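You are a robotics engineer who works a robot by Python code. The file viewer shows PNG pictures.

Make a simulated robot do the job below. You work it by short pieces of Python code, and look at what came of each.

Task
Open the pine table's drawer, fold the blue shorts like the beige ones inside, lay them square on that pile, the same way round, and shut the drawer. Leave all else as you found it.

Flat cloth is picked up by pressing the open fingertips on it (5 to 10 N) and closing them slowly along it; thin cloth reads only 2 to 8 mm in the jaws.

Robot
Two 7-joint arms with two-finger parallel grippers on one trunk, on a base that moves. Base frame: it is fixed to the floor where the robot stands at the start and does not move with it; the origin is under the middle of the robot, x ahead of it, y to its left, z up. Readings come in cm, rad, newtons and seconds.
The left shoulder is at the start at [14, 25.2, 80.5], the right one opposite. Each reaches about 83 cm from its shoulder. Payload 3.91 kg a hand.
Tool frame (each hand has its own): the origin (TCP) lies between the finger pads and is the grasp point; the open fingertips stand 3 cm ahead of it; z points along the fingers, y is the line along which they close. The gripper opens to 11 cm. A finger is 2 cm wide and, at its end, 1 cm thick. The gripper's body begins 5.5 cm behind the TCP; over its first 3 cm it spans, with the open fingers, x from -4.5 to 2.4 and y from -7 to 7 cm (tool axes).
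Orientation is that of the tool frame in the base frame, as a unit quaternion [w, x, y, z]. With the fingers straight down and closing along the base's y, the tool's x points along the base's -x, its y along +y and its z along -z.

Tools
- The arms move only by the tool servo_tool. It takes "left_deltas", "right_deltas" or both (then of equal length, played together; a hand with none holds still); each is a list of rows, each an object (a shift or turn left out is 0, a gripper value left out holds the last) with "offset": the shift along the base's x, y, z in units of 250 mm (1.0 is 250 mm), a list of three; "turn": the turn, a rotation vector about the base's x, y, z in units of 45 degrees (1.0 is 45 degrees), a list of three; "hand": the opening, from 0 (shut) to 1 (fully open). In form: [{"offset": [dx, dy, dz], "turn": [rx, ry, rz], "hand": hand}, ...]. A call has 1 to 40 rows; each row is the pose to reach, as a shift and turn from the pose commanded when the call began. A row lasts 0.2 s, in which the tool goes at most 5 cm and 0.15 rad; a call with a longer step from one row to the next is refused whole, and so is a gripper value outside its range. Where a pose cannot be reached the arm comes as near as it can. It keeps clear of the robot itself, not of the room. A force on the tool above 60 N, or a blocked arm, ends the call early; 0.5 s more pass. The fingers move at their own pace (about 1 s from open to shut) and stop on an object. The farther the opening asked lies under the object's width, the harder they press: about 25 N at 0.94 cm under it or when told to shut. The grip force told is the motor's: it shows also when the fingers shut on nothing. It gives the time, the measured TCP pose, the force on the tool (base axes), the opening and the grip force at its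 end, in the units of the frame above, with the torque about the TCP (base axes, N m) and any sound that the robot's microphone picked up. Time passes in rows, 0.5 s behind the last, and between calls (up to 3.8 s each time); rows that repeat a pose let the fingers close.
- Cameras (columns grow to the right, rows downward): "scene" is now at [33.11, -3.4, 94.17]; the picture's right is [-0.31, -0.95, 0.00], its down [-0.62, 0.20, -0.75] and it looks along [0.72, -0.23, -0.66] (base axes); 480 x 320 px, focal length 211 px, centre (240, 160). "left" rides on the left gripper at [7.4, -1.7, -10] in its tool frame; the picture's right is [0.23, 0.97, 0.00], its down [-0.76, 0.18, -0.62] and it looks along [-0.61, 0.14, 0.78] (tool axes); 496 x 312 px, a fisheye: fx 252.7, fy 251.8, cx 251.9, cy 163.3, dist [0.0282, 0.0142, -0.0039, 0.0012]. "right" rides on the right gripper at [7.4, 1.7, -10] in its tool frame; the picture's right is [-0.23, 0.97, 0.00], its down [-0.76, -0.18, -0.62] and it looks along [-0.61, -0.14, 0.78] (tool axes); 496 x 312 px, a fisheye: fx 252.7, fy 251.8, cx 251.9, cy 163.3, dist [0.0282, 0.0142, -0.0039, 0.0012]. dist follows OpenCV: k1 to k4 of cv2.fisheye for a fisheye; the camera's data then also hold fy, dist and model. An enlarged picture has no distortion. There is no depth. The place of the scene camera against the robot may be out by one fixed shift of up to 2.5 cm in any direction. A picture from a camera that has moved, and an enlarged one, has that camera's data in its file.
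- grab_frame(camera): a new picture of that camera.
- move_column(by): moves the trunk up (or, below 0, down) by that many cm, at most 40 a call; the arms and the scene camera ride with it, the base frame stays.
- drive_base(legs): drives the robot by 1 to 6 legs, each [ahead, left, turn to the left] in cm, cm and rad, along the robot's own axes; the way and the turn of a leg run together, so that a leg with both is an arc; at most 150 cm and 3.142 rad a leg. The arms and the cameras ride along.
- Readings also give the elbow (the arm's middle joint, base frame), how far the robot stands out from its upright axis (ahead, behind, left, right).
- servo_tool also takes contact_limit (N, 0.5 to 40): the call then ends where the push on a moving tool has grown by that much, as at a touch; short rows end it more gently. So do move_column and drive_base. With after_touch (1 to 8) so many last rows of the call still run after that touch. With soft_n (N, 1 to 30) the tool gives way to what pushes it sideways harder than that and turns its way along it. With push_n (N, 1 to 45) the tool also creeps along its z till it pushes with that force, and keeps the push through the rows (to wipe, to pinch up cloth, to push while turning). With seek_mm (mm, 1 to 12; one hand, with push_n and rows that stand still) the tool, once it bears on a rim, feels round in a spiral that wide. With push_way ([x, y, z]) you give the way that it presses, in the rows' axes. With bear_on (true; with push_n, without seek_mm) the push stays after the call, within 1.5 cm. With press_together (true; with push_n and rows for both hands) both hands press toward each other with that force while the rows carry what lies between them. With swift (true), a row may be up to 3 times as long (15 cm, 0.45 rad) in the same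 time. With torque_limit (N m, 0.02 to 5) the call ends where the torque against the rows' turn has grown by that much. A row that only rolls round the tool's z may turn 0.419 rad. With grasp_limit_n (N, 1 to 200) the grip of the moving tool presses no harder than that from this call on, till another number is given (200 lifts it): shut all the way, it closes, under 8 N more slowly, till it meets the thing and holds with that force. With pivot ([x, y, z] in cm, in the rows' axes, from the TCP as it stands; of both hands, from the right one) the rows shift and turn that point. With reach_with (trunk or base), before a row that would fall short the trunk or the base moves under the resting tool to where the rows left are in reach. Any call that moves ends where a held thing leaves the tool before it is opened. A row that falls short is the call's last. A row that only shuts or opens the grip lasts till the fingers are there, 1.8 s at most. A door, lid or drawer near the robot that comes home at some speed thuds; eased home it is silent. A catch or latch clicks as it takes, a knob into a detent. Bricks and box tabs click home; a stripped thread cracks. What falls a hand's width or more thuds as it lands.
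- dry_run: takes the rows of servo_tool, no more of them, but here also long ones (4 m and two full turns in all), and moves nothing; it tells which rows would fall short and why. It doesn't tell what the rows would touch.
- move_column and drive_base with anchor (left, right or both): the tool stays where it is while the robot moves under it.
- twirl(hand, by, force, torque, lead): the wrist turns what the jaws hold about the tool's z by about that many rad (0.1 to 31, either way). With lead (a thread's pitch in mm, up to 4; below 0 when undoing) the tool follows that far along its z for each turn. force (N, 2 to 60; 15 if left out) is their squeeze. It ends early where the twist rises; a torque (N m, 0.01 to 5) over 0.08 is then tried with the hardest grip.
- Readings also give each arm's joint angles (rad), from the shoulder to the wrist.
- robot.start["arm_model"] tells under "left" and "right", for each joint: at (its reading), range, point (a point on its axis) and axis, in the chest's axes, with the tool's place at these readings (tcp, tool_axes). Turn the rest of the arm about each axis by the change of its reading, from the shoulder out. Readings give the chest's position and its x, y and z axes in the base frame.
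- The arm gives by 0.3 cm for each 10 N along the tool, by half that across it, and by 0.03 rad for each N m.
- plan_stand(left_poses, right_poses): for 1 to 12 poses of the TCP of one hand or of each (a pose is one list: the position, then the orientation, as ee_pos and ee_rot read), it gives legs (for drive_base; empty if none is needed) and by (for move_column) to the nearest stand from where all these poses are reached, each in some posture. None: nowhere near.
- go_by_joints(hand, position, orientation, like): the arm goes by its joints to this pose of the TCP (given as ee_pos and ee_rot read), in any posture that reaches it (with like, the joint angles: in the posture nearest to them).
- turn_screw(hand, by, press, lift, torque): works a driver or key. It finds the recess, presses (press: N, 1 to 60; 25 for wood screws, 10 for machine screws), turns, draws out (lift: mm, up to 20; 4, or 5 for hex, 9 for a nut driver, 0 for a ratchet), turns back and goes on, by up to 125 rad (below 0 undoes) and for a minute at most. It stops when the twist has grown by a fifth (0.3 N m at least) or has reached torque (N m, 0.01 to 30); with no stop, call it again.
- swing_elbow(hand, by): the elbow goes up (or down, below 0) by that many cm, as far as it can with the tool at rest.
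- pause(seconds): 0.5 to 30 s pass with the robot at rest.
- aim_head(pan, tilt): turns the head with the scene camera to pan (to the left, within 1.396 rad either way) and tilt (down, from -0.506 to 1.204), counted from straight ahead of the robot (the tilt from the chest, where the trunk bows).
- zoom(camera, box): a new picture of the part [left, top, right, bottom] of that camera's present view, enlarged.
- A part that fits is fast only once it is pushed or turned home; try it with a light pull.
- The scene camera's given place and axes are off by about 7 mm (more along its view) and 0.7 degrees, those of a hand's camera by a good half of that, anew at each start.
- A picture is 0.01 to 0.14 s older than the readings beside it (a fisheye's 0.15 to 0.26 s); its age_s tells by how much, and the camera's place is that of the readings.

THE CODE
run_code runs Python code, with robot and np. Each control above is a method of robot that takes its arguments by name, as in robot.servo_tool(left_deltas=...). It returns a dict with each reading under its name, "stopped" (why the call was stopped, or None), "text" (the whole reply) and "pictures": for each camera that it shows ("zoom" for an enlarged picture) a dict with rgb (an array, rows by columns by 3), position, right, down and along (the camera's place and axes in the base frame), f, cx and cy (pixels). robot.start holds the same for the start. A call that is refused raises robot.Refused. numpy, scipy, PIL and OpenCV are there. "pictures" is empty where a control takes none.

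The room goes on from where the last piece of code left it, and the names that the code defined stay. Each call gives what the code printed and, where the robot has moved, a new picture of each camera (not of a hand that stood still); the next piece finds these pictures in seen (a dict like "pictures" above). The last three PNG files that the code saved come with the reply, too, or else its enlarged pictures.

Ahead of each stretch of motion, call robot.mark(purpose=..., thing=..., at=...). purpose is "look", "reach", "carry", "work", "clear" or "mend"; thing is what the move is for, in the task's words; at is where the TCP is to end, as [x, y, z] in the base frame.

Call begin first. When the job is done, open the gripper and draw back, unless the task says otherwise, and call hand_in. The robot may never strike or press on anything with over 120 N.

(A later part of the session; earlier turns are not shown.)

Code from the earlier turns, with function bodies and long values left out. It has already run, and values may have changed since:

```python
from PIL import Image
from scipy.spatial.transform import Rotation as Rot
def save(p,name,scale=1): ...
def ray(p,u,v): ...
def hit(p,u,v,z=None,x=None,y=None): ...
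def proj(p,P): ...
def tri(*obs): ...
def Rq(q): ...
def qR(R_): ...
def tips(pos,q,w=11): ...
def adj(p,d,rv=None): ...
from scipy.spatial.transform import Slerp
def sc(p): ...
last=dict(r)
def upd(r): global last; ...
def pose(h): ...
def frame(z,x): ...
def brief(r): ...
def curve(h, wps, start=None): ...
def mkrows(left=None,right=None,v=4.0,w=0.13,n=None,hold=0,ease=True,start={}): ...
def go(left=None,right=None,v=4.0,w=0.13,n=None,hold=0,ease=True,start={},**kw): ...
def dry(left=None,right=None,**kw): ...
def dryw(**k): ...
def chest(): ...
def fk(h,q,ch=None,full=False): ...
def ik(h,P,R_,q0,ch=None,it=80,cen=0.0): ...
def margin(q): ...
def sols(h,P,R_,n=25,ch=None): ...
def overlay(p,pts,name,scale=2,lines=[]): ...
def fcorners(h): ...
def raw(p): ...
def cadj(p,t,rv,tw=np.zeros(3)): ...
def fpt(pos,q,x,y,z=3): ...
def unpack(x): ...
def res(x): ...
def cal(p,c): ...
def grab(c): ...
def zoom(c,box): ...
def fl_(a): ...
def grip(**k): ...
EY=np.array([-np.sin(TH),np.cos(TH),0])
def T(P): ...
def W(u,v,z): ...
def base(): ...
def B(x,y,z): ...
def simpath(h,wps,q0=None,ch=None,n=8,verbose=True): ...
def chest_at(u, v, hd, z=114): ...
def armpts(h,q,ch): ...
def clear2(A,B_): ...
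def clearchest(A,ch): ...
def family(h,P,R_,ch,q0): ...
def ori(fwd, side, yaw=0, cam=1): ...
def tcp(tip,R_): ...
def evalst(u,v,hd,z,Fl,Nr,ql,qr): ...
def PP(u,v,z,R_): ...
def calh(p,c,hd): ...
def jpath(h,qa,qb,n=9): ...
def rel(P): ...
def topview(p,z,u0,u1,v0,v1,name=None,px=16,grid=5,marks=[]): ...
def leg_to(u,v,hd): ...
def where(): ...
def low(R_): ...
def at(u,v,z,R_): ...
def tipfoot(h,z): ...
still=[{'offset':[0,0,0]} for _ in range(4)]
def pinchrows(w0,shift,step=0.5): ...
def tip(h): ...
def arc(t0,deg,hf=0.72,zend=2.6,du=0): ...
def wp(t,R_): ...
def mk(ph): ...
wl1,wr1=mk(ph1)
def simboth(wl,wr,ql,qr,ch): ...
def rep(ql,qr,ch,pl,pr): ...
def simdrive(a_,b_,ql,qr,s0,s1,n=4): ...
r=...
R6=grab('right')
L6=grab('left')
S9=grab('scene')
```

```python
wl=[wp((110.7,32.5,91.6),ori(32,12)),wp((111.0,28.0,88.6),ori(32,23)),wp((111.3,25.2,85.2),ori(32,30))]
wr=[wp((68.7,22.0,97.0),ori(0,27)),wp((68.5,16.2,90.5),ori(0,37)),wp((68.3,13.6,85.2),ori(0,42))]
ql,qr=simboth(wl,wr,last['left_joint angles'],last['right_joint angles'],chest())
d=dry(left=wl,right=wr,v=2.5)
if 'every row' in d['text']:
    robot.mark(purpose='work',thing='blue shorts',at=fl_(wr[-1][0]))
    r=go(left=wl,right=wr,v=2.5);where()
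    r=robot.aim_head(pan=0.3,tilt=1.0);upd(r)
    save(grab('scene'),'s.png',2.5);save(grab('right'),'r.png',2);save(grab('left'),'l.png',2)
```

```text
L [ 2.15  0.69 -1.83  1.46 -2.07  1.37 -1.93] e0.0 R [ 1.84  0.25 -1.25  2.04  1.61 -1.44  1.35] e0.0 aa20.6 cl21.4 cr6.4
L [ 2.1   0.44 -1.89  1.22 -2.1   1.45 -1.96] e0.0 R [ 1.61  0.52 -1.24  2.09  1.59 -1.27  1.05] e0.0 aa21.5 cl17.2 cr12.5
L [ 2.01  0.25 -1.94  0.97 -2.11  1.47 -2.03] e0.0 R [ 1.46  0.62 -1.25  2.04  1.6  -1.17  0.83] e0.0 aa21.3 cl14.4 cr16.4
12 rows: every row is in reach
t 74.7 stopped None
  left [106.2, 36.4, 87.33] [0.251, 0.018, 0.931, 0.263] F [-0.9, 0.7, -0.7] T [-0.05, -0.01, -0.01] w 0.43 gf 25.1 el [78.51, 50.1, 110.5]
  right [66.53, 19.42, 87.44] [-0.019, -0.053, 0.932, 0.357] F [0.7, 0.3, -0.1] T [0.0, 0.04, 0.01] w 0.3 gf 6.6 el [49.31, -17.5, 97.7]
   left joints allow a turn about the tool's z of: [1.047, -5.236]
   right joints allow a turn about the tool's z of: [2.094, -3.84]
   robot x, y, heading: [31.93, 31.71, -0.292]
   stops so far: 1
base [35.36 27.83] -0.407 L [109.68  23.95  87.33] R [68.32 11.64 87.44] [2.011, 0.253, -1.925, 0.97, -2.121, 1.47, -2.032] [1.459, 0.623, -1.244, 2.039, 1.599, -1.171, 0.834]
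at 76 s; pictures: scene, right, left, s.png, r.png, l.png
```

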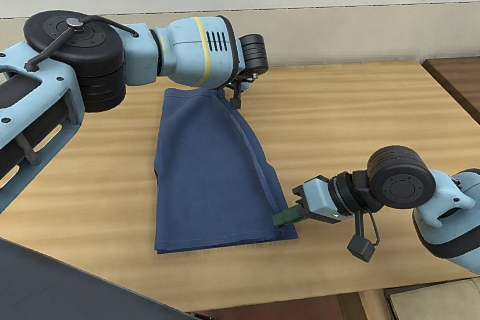

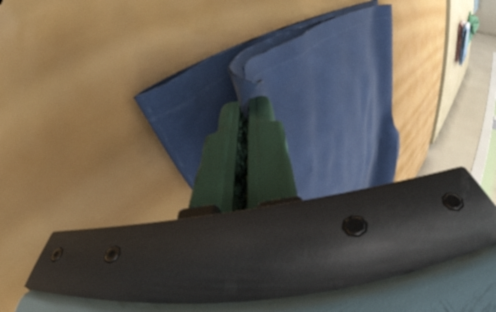

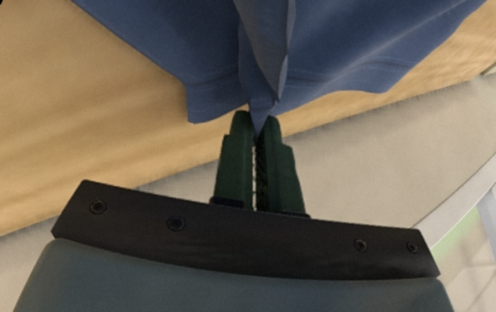

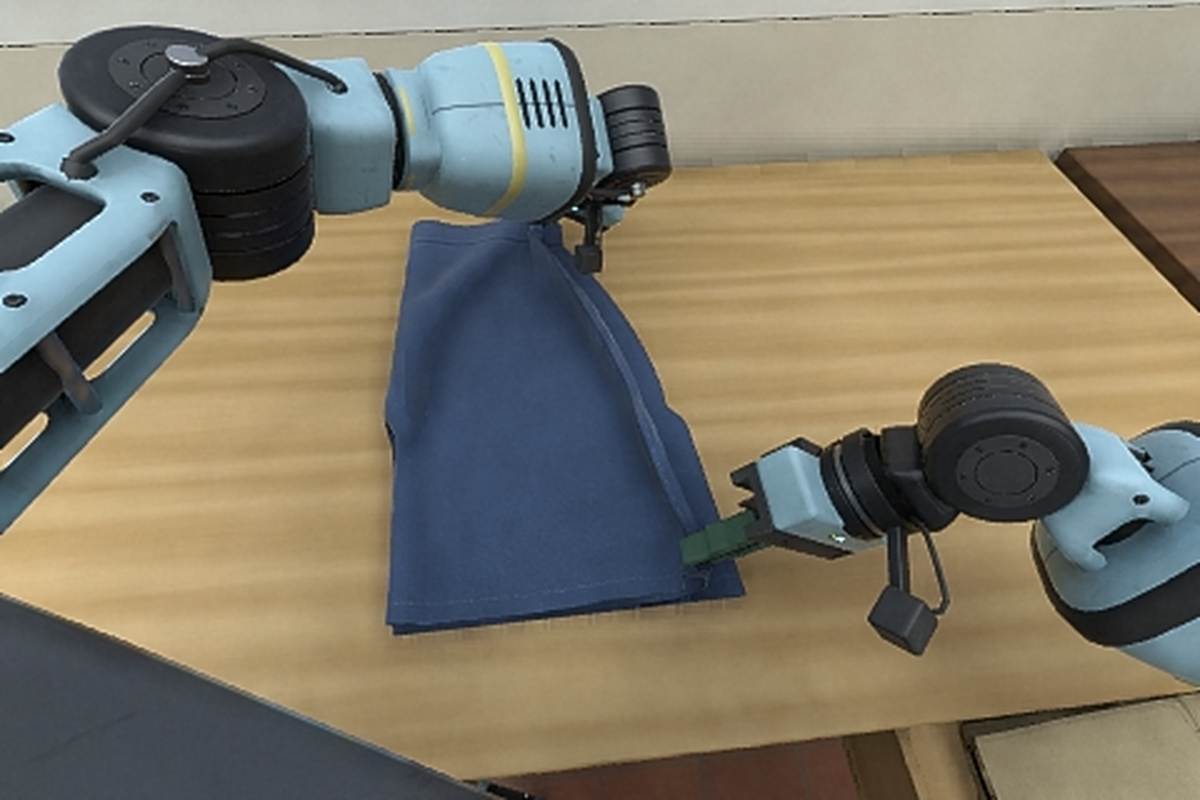

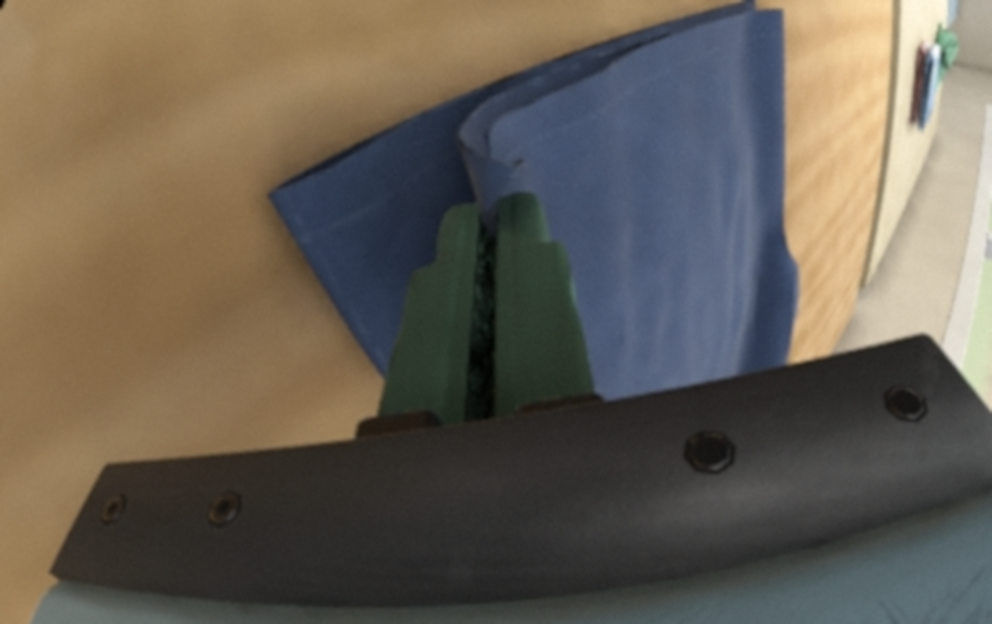

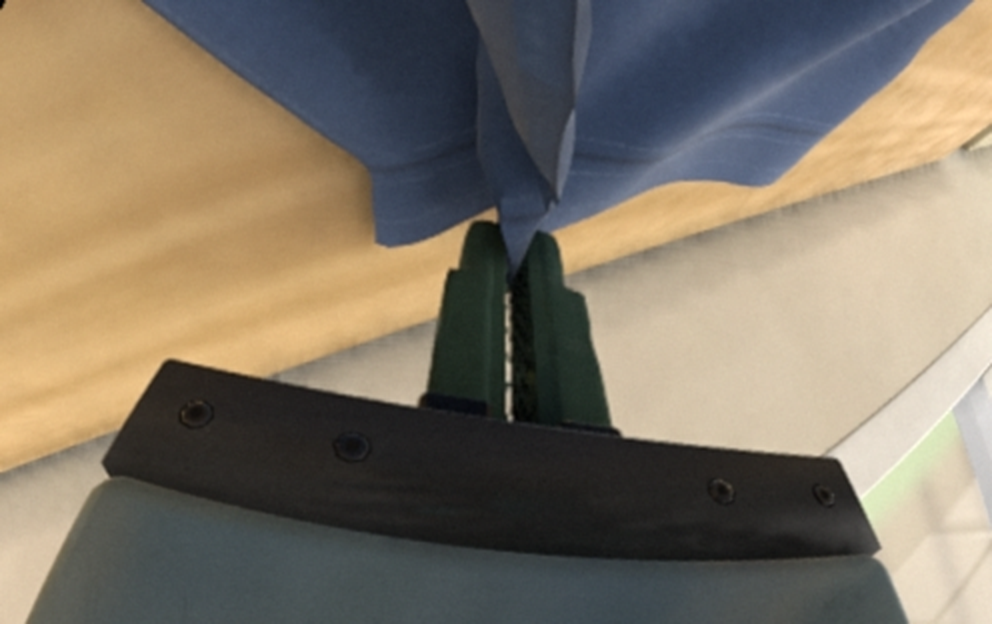

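```python
za_=zoom('scene',[130,70,340,265]);save(za_,'za.png',2.2)
topview(za_,82.8,58,120,2,50,'top.png',px=15)
zb_=zoom('scene',[200,85,310,245]);save(zb_,'zb.png',2.2)
```

```text
at 76 s; pictures: za.png, top.png, zb.png
```

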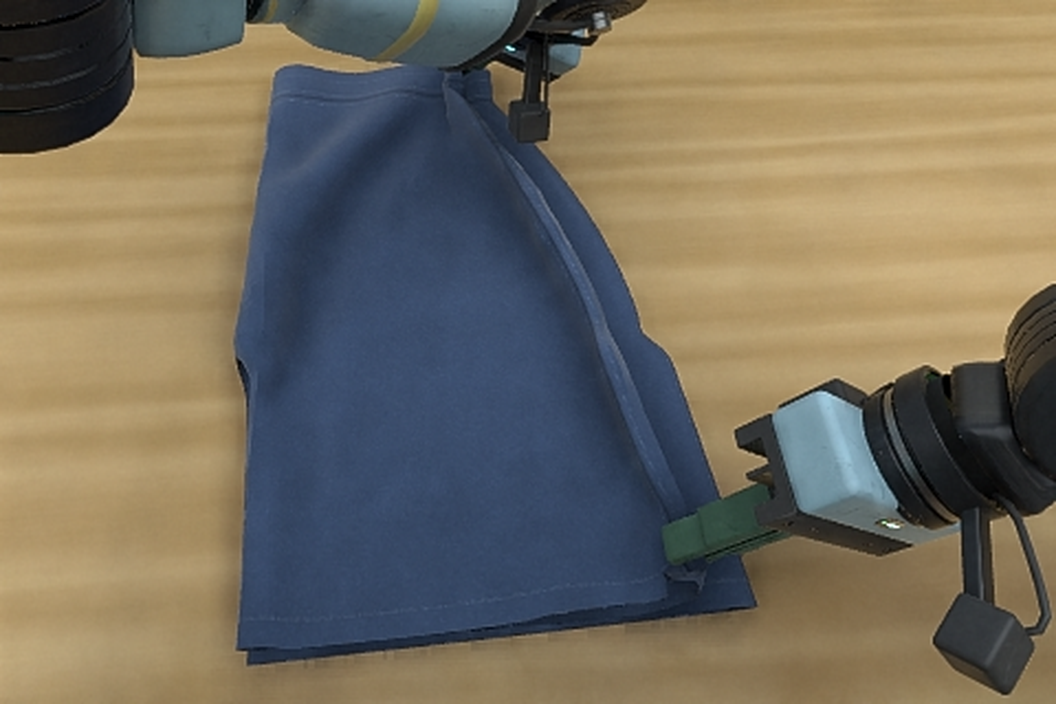

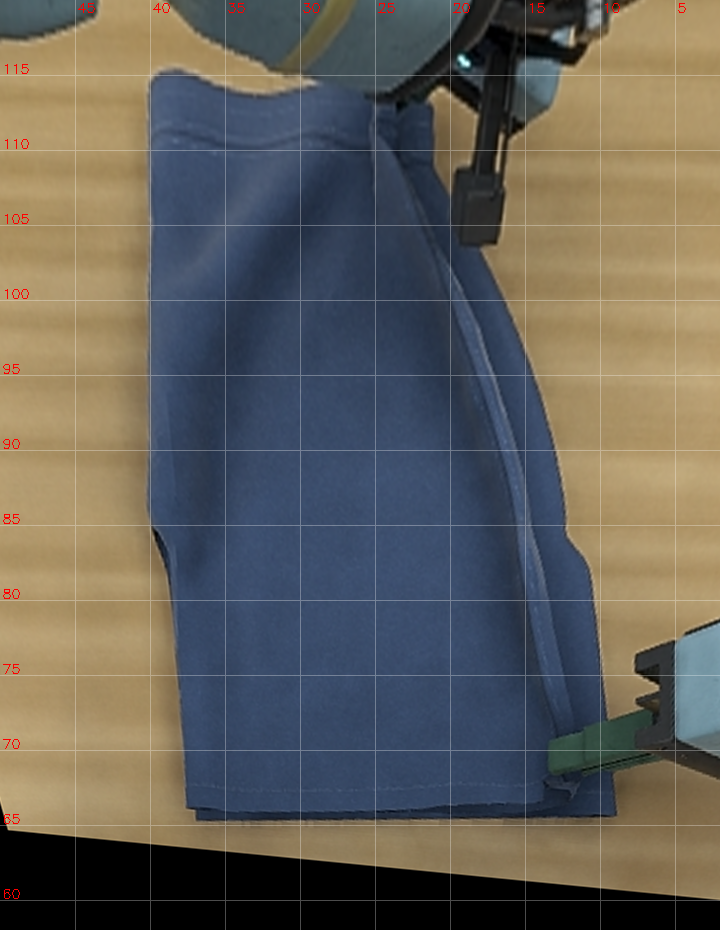

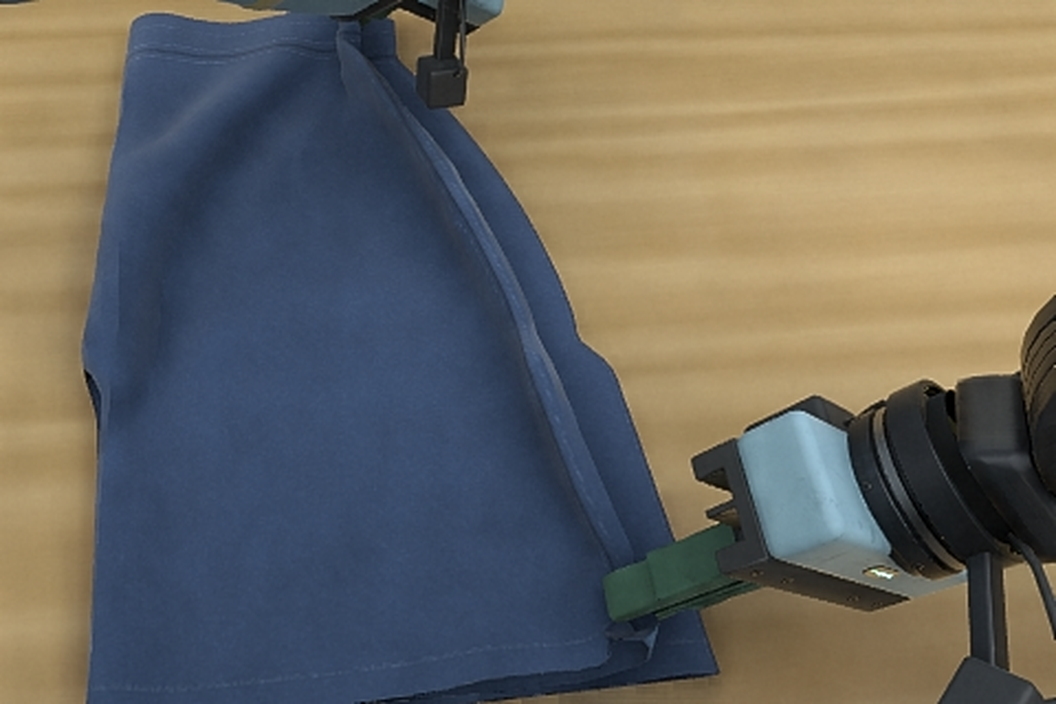

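```python
wl=[wp((111.1,24.5,85.0),ori(32,34))+(0.0,),wp((111.1,24.0,85.3),ori(32,34))+(0.3,),wp((110.8,21.0,86.5),ori(32,32))+(0.36,),wp((107,19.5,93),ori(30,18))+(0.5,)]
wr=[wp((68.0,13.0,85.0),ori(0,46))+(0.0,),wp((68.0,12.5,85.4),ori(0,46))+(0.3,),wp((68.0,9.0,86.8),ori(0,44))+(0.36,),wp((70,6,93),ori(0,25))+(0.5,)]
d=dry(left=wl,right=wr)
robot.mark(purpose='clear',thing='blue shorts',at=fl_(wr[-1][0]))
ra=mkrows(left=[w[:2] for w in wl[:1]],right=[w[:2] for w in wr[:1]],n=2,ease=False)
def rows_abs(h,seq):
    # seq: (pos, rot, hand or None), one for each row
    p0,R0=pose(h);out=[]
    for p,R_,g in seq:
        row={'offset':[float(a) for a in (np.array(p)-p0)/25],'turn':[float(a) for a in (R_*R0.inv()).as_rotvec()/(np.pi/4)]}
        if g is not None: row['hand']=float(g)
        out.append(row)
    return out
def lerp(a,b,n,g=None):
    return [(a[0]+(b[0]-a[0])*t,Slerp([0,1],Rot.concatenate([a[1],b[1]]))(t),g) for t in np.linspace(0,1,n+1)[1:]]
def relseq(h,w):
    return lerp(pose(h),w[0],2)+lerp(w[0],w[1],3,0.3)+lerp(w[1],w[2],3,0.36)+lerp(w[2],w[3],4,0.5)
r=robot.servo_tool(left_deltas=rows_abs('left',relseq('left',wl)),right_deltas=rows_abs('right',relseq('right',wr)));brief(r);where()
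za_=zoom('scene',[130,70,340,265]);save(za_,'za.png',2.2)
topview(za_,82.8,58,120,2,50,'top.png',px=15)
```

```text
6 rows: every row is in reach
t 79.0 stopped None
  left [102.66, 30.71, 95.44] [0.248, -0.017, 0.954, 0.167] F [0.2, 0.5, -0.7] T [-0.03, -0.02, -0.02] w 5.53 gf 0.1 el [78.69, 51.11, 115.1]
  right [68.97, 12.65, 95.77] [-0.014, -0.057, 0.974, 0.218] F [0.2, 0.0, 0.0] T [-0.01, 0.04, 0.01] w 5.5 gf 0.1 el [51.8, -19.0, 105.1]
   left joints allow a turn about the tool's z of: [1.047, -5.236]
   right joints allow a turn about the tool's z of: [2.094, -3.84]
   robot x, y, heading: [31.92, 31.71, -0.292]
   stops so far: 1
base [35.35 27.83] -0.407 L [105.51  18.71  95.44] R [69.97  4.64 95.77] [2.136, 0.288, -1.791, 1.168, -2.011, 1.56, -1.906] [1.731, 0.648, -1.189, 2.026, 1.688, -1.497, 0.927]
at 79 s; pictures: scene, right, left, za.png, top.png
```

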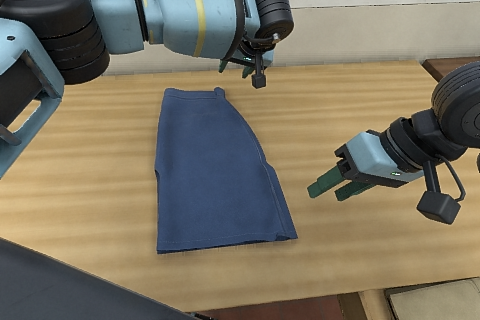

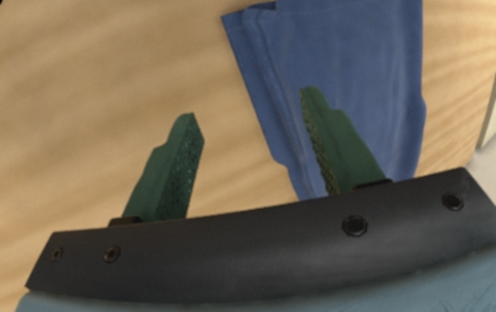

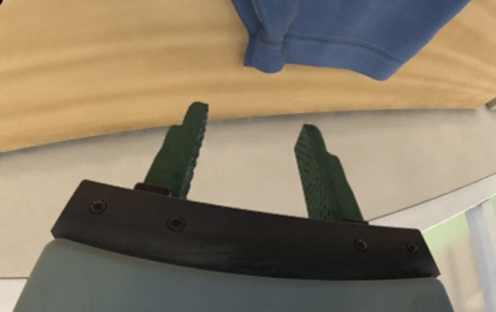

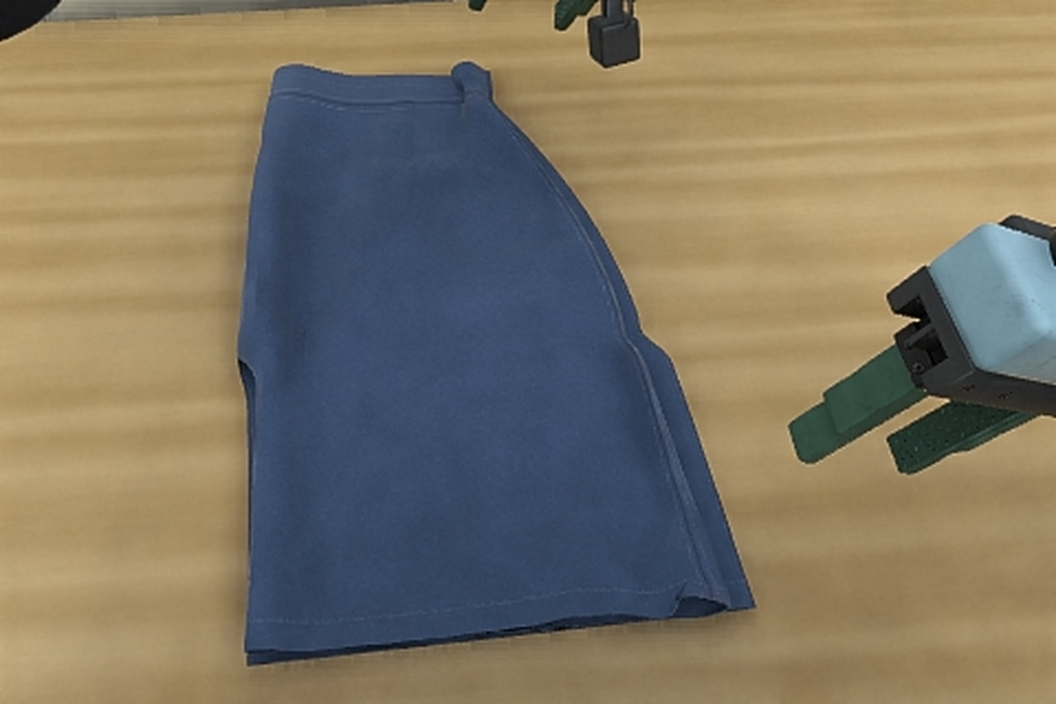

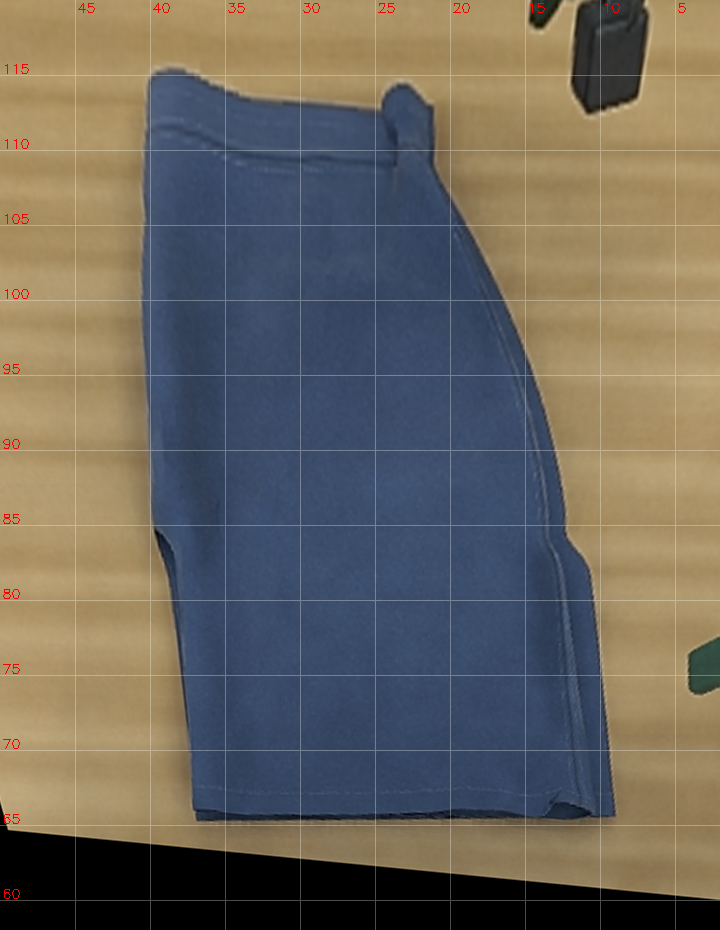

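```python
z1_=zoom('scene',[155,78,245,138]);save(z1_,'z1.png',2)
z2_=zoom('left',[200,0,410,110]);save(z2_,'z2.png',2)
z3_=zoom('right',[200,0,440,210]);save(z3_,'z3.png',2)
R7=grab('right');L7=grab('left');S10=grab('scene')
```

```text
at 79 s; pictures: z1.png, z2.png, z3.png
```

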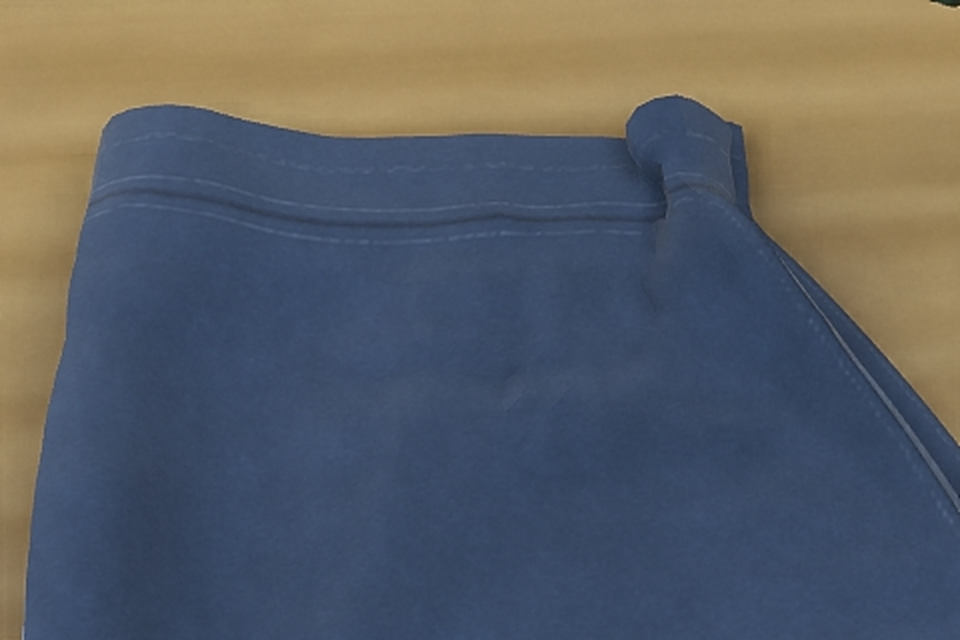

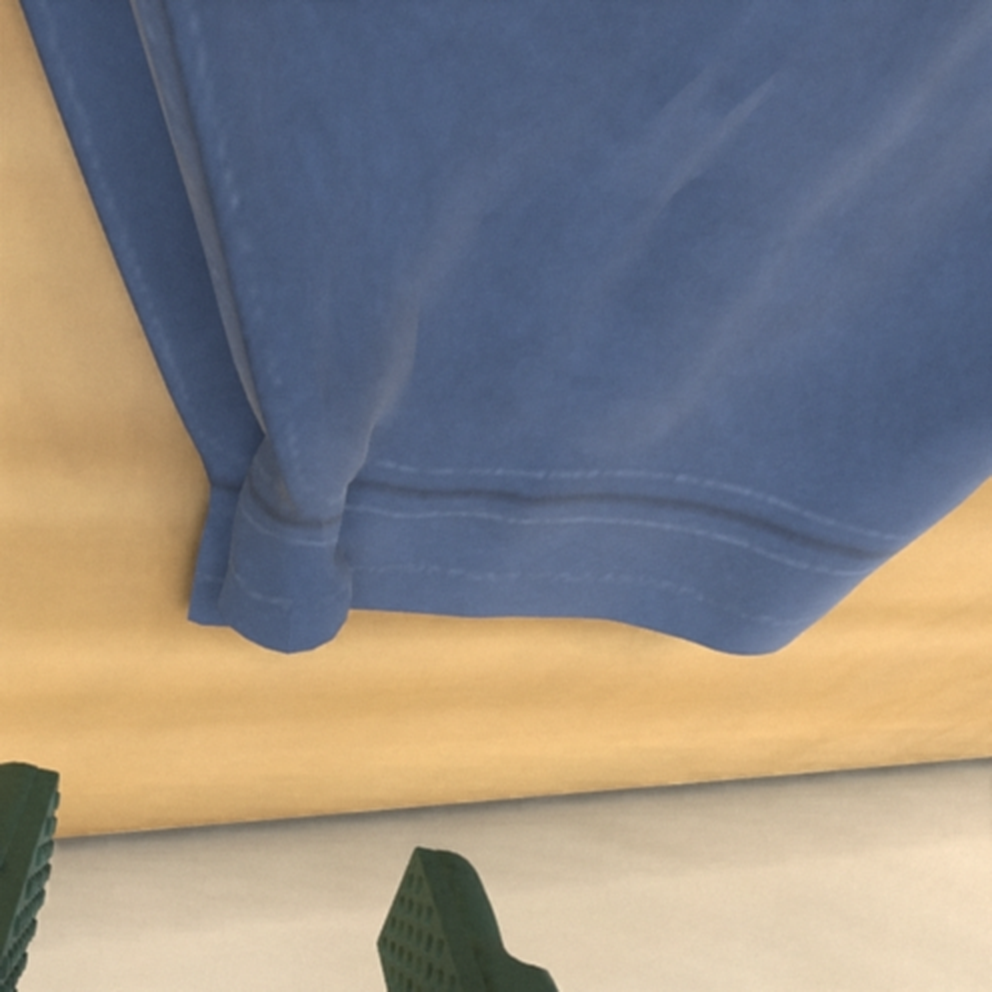

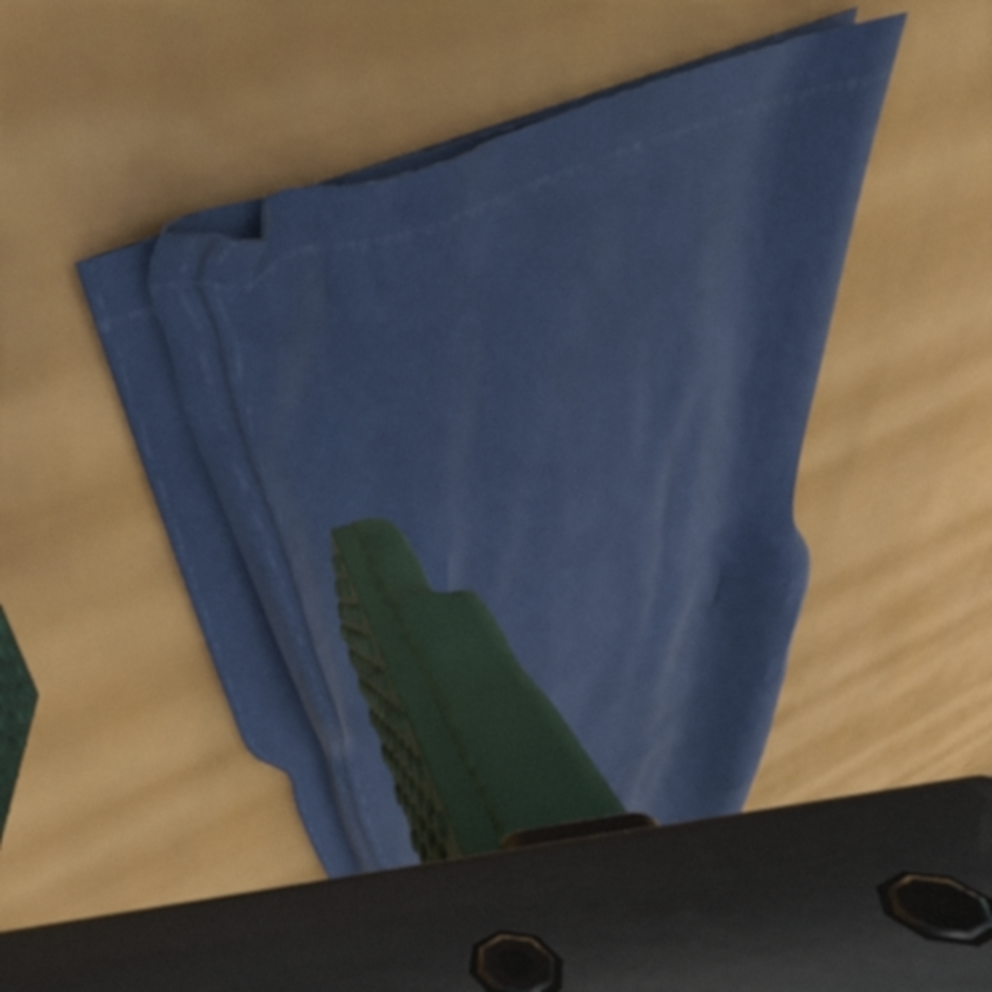

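```python
ZH=82.4
RP=ori(0,0,yaw=90)
UF=86.0
wl=[wp((97,30,94),ori(12,4,yaw=50))+(0.6,),wp((UF,37.2,ZH+6.5),RP)+(0.6,)]
wr=[wp((78,10,93),ori(0,8,yaw=50))+(0.6,),wp((UF,16.6,ZH+6.5),RP)+(0.6,)]
ql,qr=simboth(wl+[wp((UF,37.2,ZH),RP),wp((UF,37.2,100),RP),wp((UF-4,37.2,111),RP)],wr+[wp((UF,16.6,ZH),RP),wp((UF,16.6,100),RP),wp((UF-4,16.6,111),RP)],last['left_joint angles'],last['right_joint angles'],chest())
d=dry(left=wl+[wp((UF,37.2,ZH),RP)],right=wr+[wp((UF,16.6,ZH),RP)])
```

```text
L [ 2.1   0.67 -1.58  1.61 -1.72  1.79 -0.95] e0.0 R [ 1.9   0.28 -1.33  1.7   1.53 -1.67  0.12] e0.0 aa9.7 cl21.0 cr15.0
L [ 1.94  1.09 -1.5   2.12 -1.63  1.57 -0.13] e0.0 R [ 1.94 -0.1  -1.47  1.18  1.43 -1.63 -0.7 ] e0.0 aa4.7 cl19.6 cr9.2
L [ 1.82  1.07 -1.57  2.09 -1.77  1.45 -0.14] e0.0 R [ 1.84 -0.11 -1.54  1.14  1.36 -1.53 -0.72] e0.0 aa4.7 cl21.3 cr10.0
L [ 2.14  1.06 -1.38  2.08 -1.4   1.78 -0.12] e0.0 R [ 2.11 -0.13 -1.35  1.14  1.54 -1.79 -0.71] e0.0 aa4.7 cl18.0 cr8.0
L [ 2.35  0.99 -1.26  2.05 -1.14  1.97  0.01] e0.0 R [ 2.28 -0.1  -1.22  1.2   1.67 -1.95 -0.62] e0.0 aa4.7 cl14.9 cr8.4
17 rows: every row is in reach
at 79 s; pictures: scene
```

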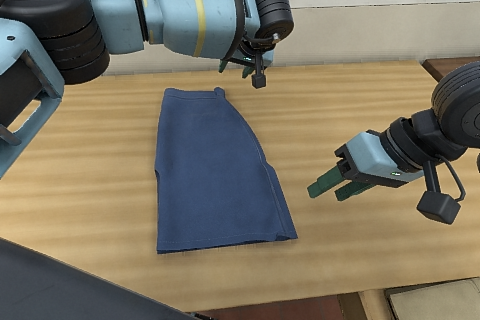

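```python
robot.mark(purpose='reach',thing='blue shorts',at=fl_(wp((UF,16.6,ZH),RP)[0]))
r=go(left=wl,right=wr);where()
L8=grab('left');R8=grab('right')
overlay(L8,[],'l.png',lines=tipfoot('left',83.0));overlay(R8,[],'r.png',lines=tipfoot('right',83.0))
a_=topview(L8,83.0,62,116,24,48,None,px=15);b_=topview(R8,82.8,62,116,4,28,None,px=15)
Image.fromarray(np.hstack([a_,b_])).save('top.png')
```

```text
t 82.3 stopped None
  left [81.13, 46.82, 91.86] [0.002, 0.746, -0.666, 0.002] F [-0.1, 0.4, -0.1] T [-0.05, 0.0, 0.0] w 6.43 gf 0.0 el [70.7, 76.01, 111.1]
  right [83.52, 26.44, 91.82] [-0.001, 0.747, -0.665, 0.002] F [0.3, -0.2, 0.0] T [0.02, 0.05, 0.01] w 6.7 gf 0.1 el [64.0, 2.49, 109.51]
   left joints allow a turn about the tool's z of: [2.793, -3.142]
   right joints allow a turn about the tool's z of: [3.84, -2.269]
   robot x, y, heading: [31.93, 31.71, -0.292]
   stops so far: 1
base [35.36 27.83] -0.407 L [85.97 37.18 91.86] R [86.01 16.67 91.82] [1.939, 1.093, -1.506, 2.126, -1.632, 1.564, -0.134] [1.936, -0.101, -1.473, 1.185, 1.421, -1.627, -0.702]
at 82 s; pictures: scene, right, left, l.png, r.png, top.png
```

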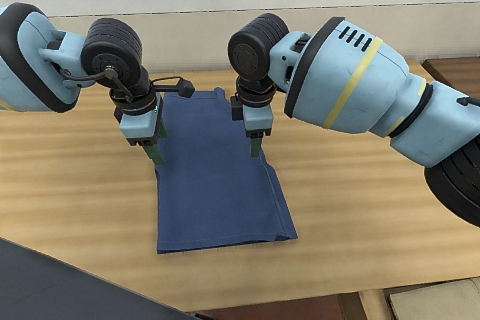

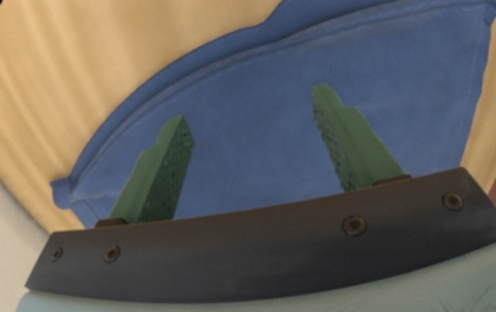

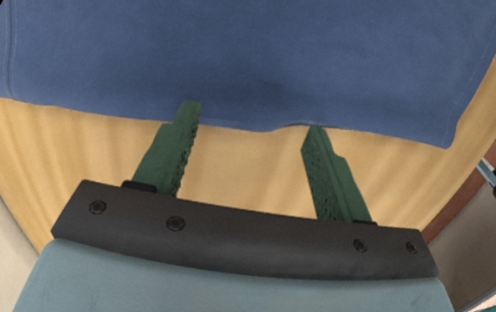

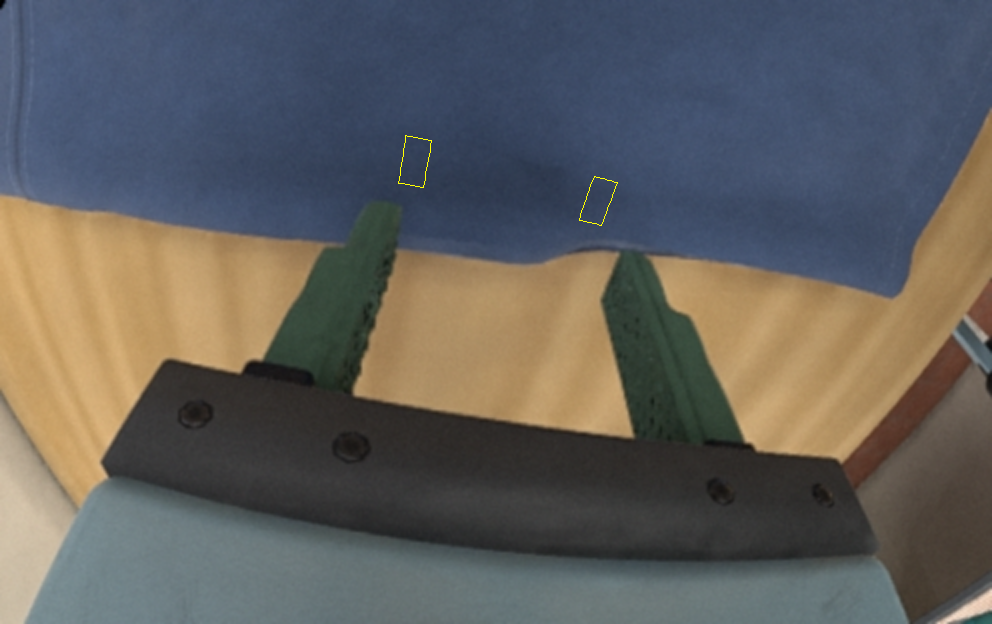

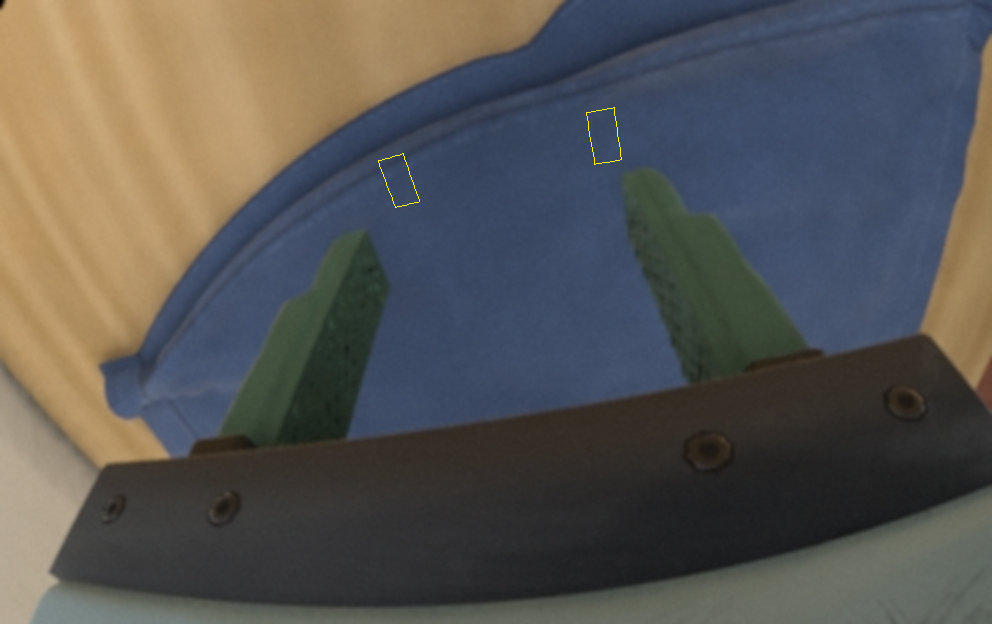

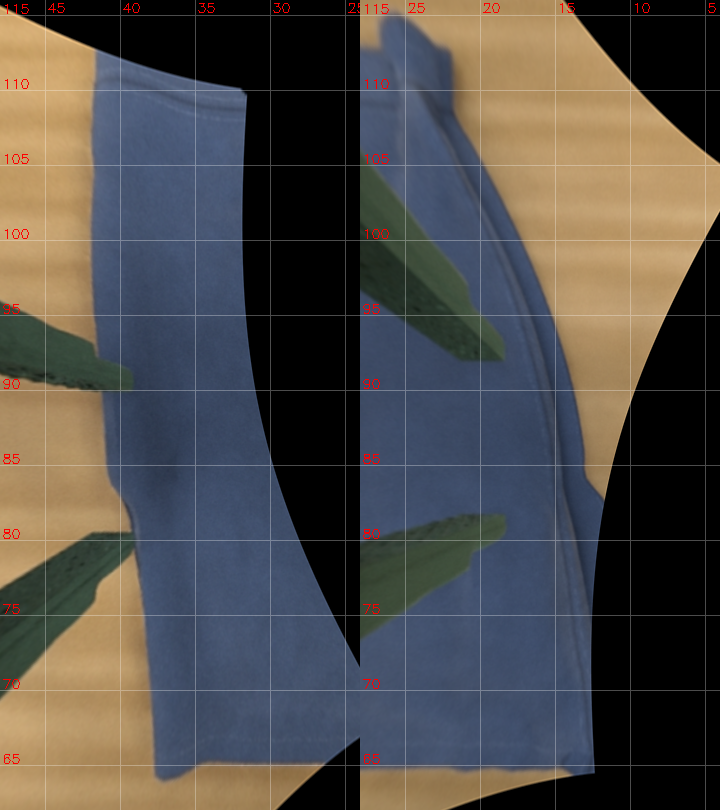

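```python
robot.mark(purpose='reach',thing='blue shorts',at=fl_(wp((UF,16.7,ZH+0.3),RP)[0]))
r=go(left=[wp((UF,37.0,ZH+1.0),RP)],right=[wp((UF,16.7,ZH+1.0),RP)],v=1.6)
r=robot.servo_tool(left_deltas=still+still[:1],right_deltas=still+still[:1],push_n=8);brief(r)
print(tip('left'),tip('right'))
if min(r['left_force'][2],r['right_force'][2])>4:
    robot.mark(purpose='work',thing='blue shorts',at=fl_(pose('right')[0]))
    rw=pinchrows(6.5,np.zeros(3),step=0.45)+[{'hand':0.0}]
    r=robot.servo_tool(left_deltas=rw,right_deltas=rw,push_n=8);brief(r);where()
save(grab('left'),'l.png',2);save(grab('right'),'r.png',2)
za_=zoom('scene',[120,80,330,265]);save(za_,'za.png',2.2)
```

```text
t 84.0 stopped None
  left [81.17, 46.63, 86.4] [-0.002, 0.745, -0.666, -0.002] F [-0.3, 0.2, 0.4] T [-0.05, -0.03, 0.01] w 6.43 gf 0.0 el [70.91, 75.39, 109.01]
  right [83.57, 26.5, 86.39] [0.001, 0.746, -0.666, -0.001] F [0.0, -0.1, 0.4] T [0.02, 0.0, 0.02] w 6.4 gf 0.1 el [63.6, 3.09, 106.51]
   left joints allow a turn about the tool's z of: [2.793, -3.142]
   right joints allow a turn about the tool's z of: [3.84, -2.269]
   robot x, y, heading: [31.93, 31.71, -0.292]
   stops so far: 1
t 85.5 stopped None
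  left [81.12, 46.61, 85.69] [-0.003, 0.746, -0.666, 0.001] F [0.2, -0.8, 7.3] T [-0.06, -0.04, 0.05] w 6.44 gf 0.1 el [70.9, 75.4, 108.59]
  right [83.5, 26.49, 85.58] [0.001, 0.746, -0.666, -0.001] F [0.2, 0.1, 6.6] T [0.01, 0.04, 0.03] w 6.52 gf 0.1 el [63.49, 3.11, 105.99]
   left joints allow a turn about the tool's z of: [2.793, -3.142]
   right joints allow a turn about the tool's z of: [3.84, -2.269]
   robot x, y, heading: [31.93, 31.71, -0.292]
   stops so far: 1
[85.96 36.98 82.69] [85.98 16.72 82.58]
t 91.3 stopped None
  left [81.08, 46.58, 85.68] [-0.002, 0.747, -0.665, 0.002] F [-1.6, -1.7, 6.9] T [-0.06, 0.02, -0.01] w 0.76 gf 11.9 el [70.81, 75.4, 108.52]
  right [83.48, 26.54, 85.56] [0.0, 0.747, -0.665, -0.002] F [-0.8, 0.5, 8.2] T [0.01, 0.08, 0.0] w 0.54 gf 5.5 el [63.51, 3.2, 105.91]
   left joints allow a turn about the tool's z of: [2.793, -3.142]
   right joints allow a turn about the tool's z of: [3.84, -2.269]
   robot x, y, heading: [31.93, 31.71, -0.292]
   stops so far: 1
base [35.36 27.83] -0.407 L [85.9  36.95 85.68] R [85.98 16.77 85.56] [1.81, 1.068, -1.553, 2.091, -1.772, 1.461, -0.127] [1.829, -0.115, -1.52, 1.133, 1.346, -1.546, -0.735]
at 91 s; pictures: scene, right, left, l.png, r.png, za.png
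```

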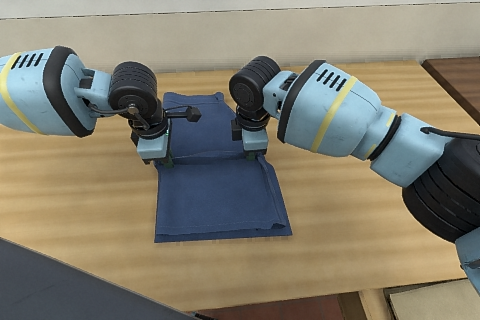

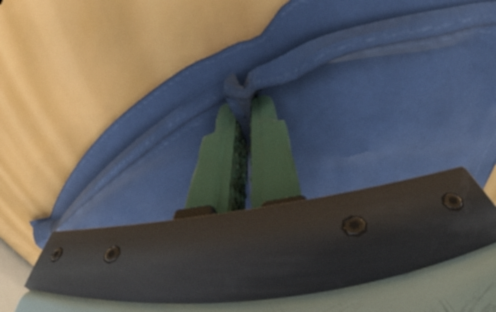

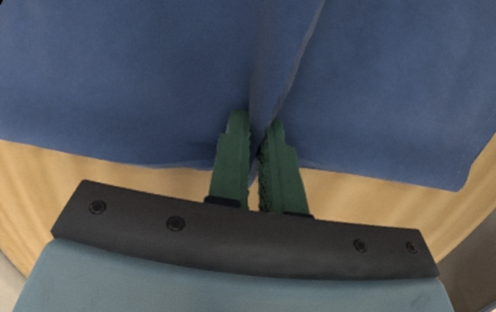

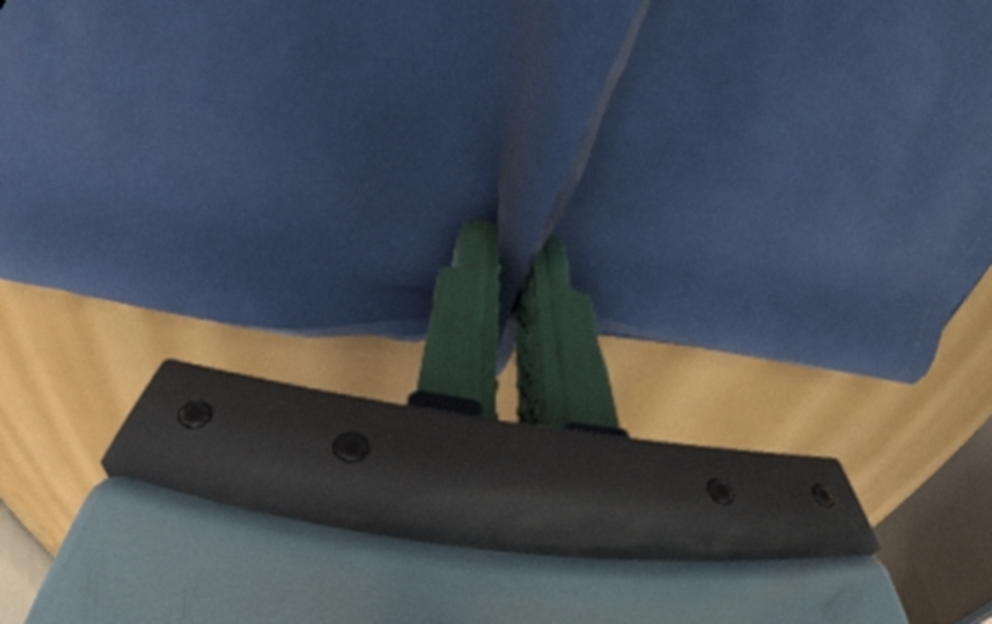

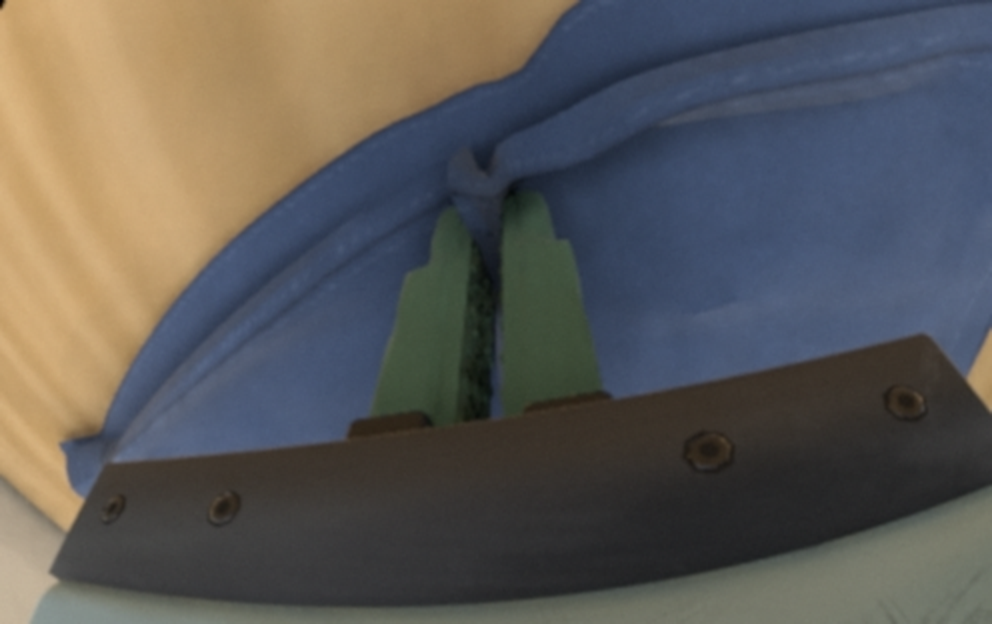

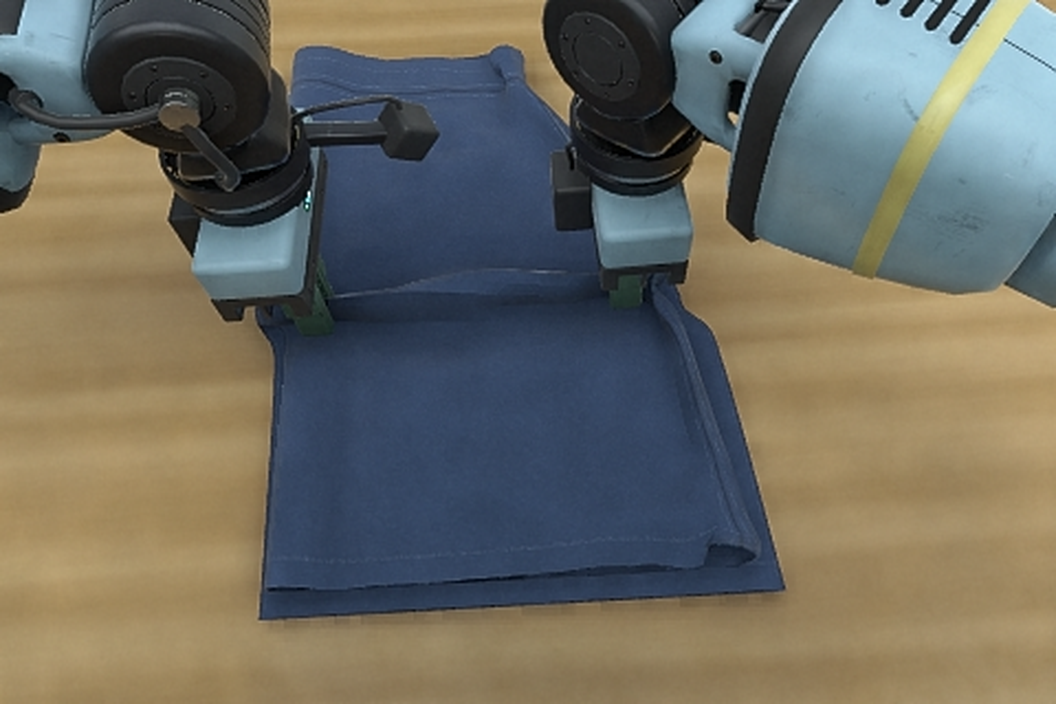

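```python
topview(za_,82.8,58,120,2,50,'top.png',px=15)
z1_=zoom('right',[130,0,370,150]);save(z1_,'z1.png',1.6)
z2_=zoom('scene',[145,135,295,190]);save(z2_,'z2.png',2.5)
R9=grab('right');L9=grab('left')
print('lower kink',T(hit(R8,264,22,z=82.8)),'->',T(hit(R9,262,35,z=82.8)))
print('lower waist',T(hit(R8,51,181,z=82.8)),'->',T(hit(R9,31,221,z=82.8)))
```

```text
lower kink [84.13 12.92 82.8 ] -> [84.37 12.78 82.8 ]
lower waist [112.02  21.76  82.8 ] -> [110.29  22.01  82.8 ]
at 91 s; pictures: top.png, z1.png, z2.png
```

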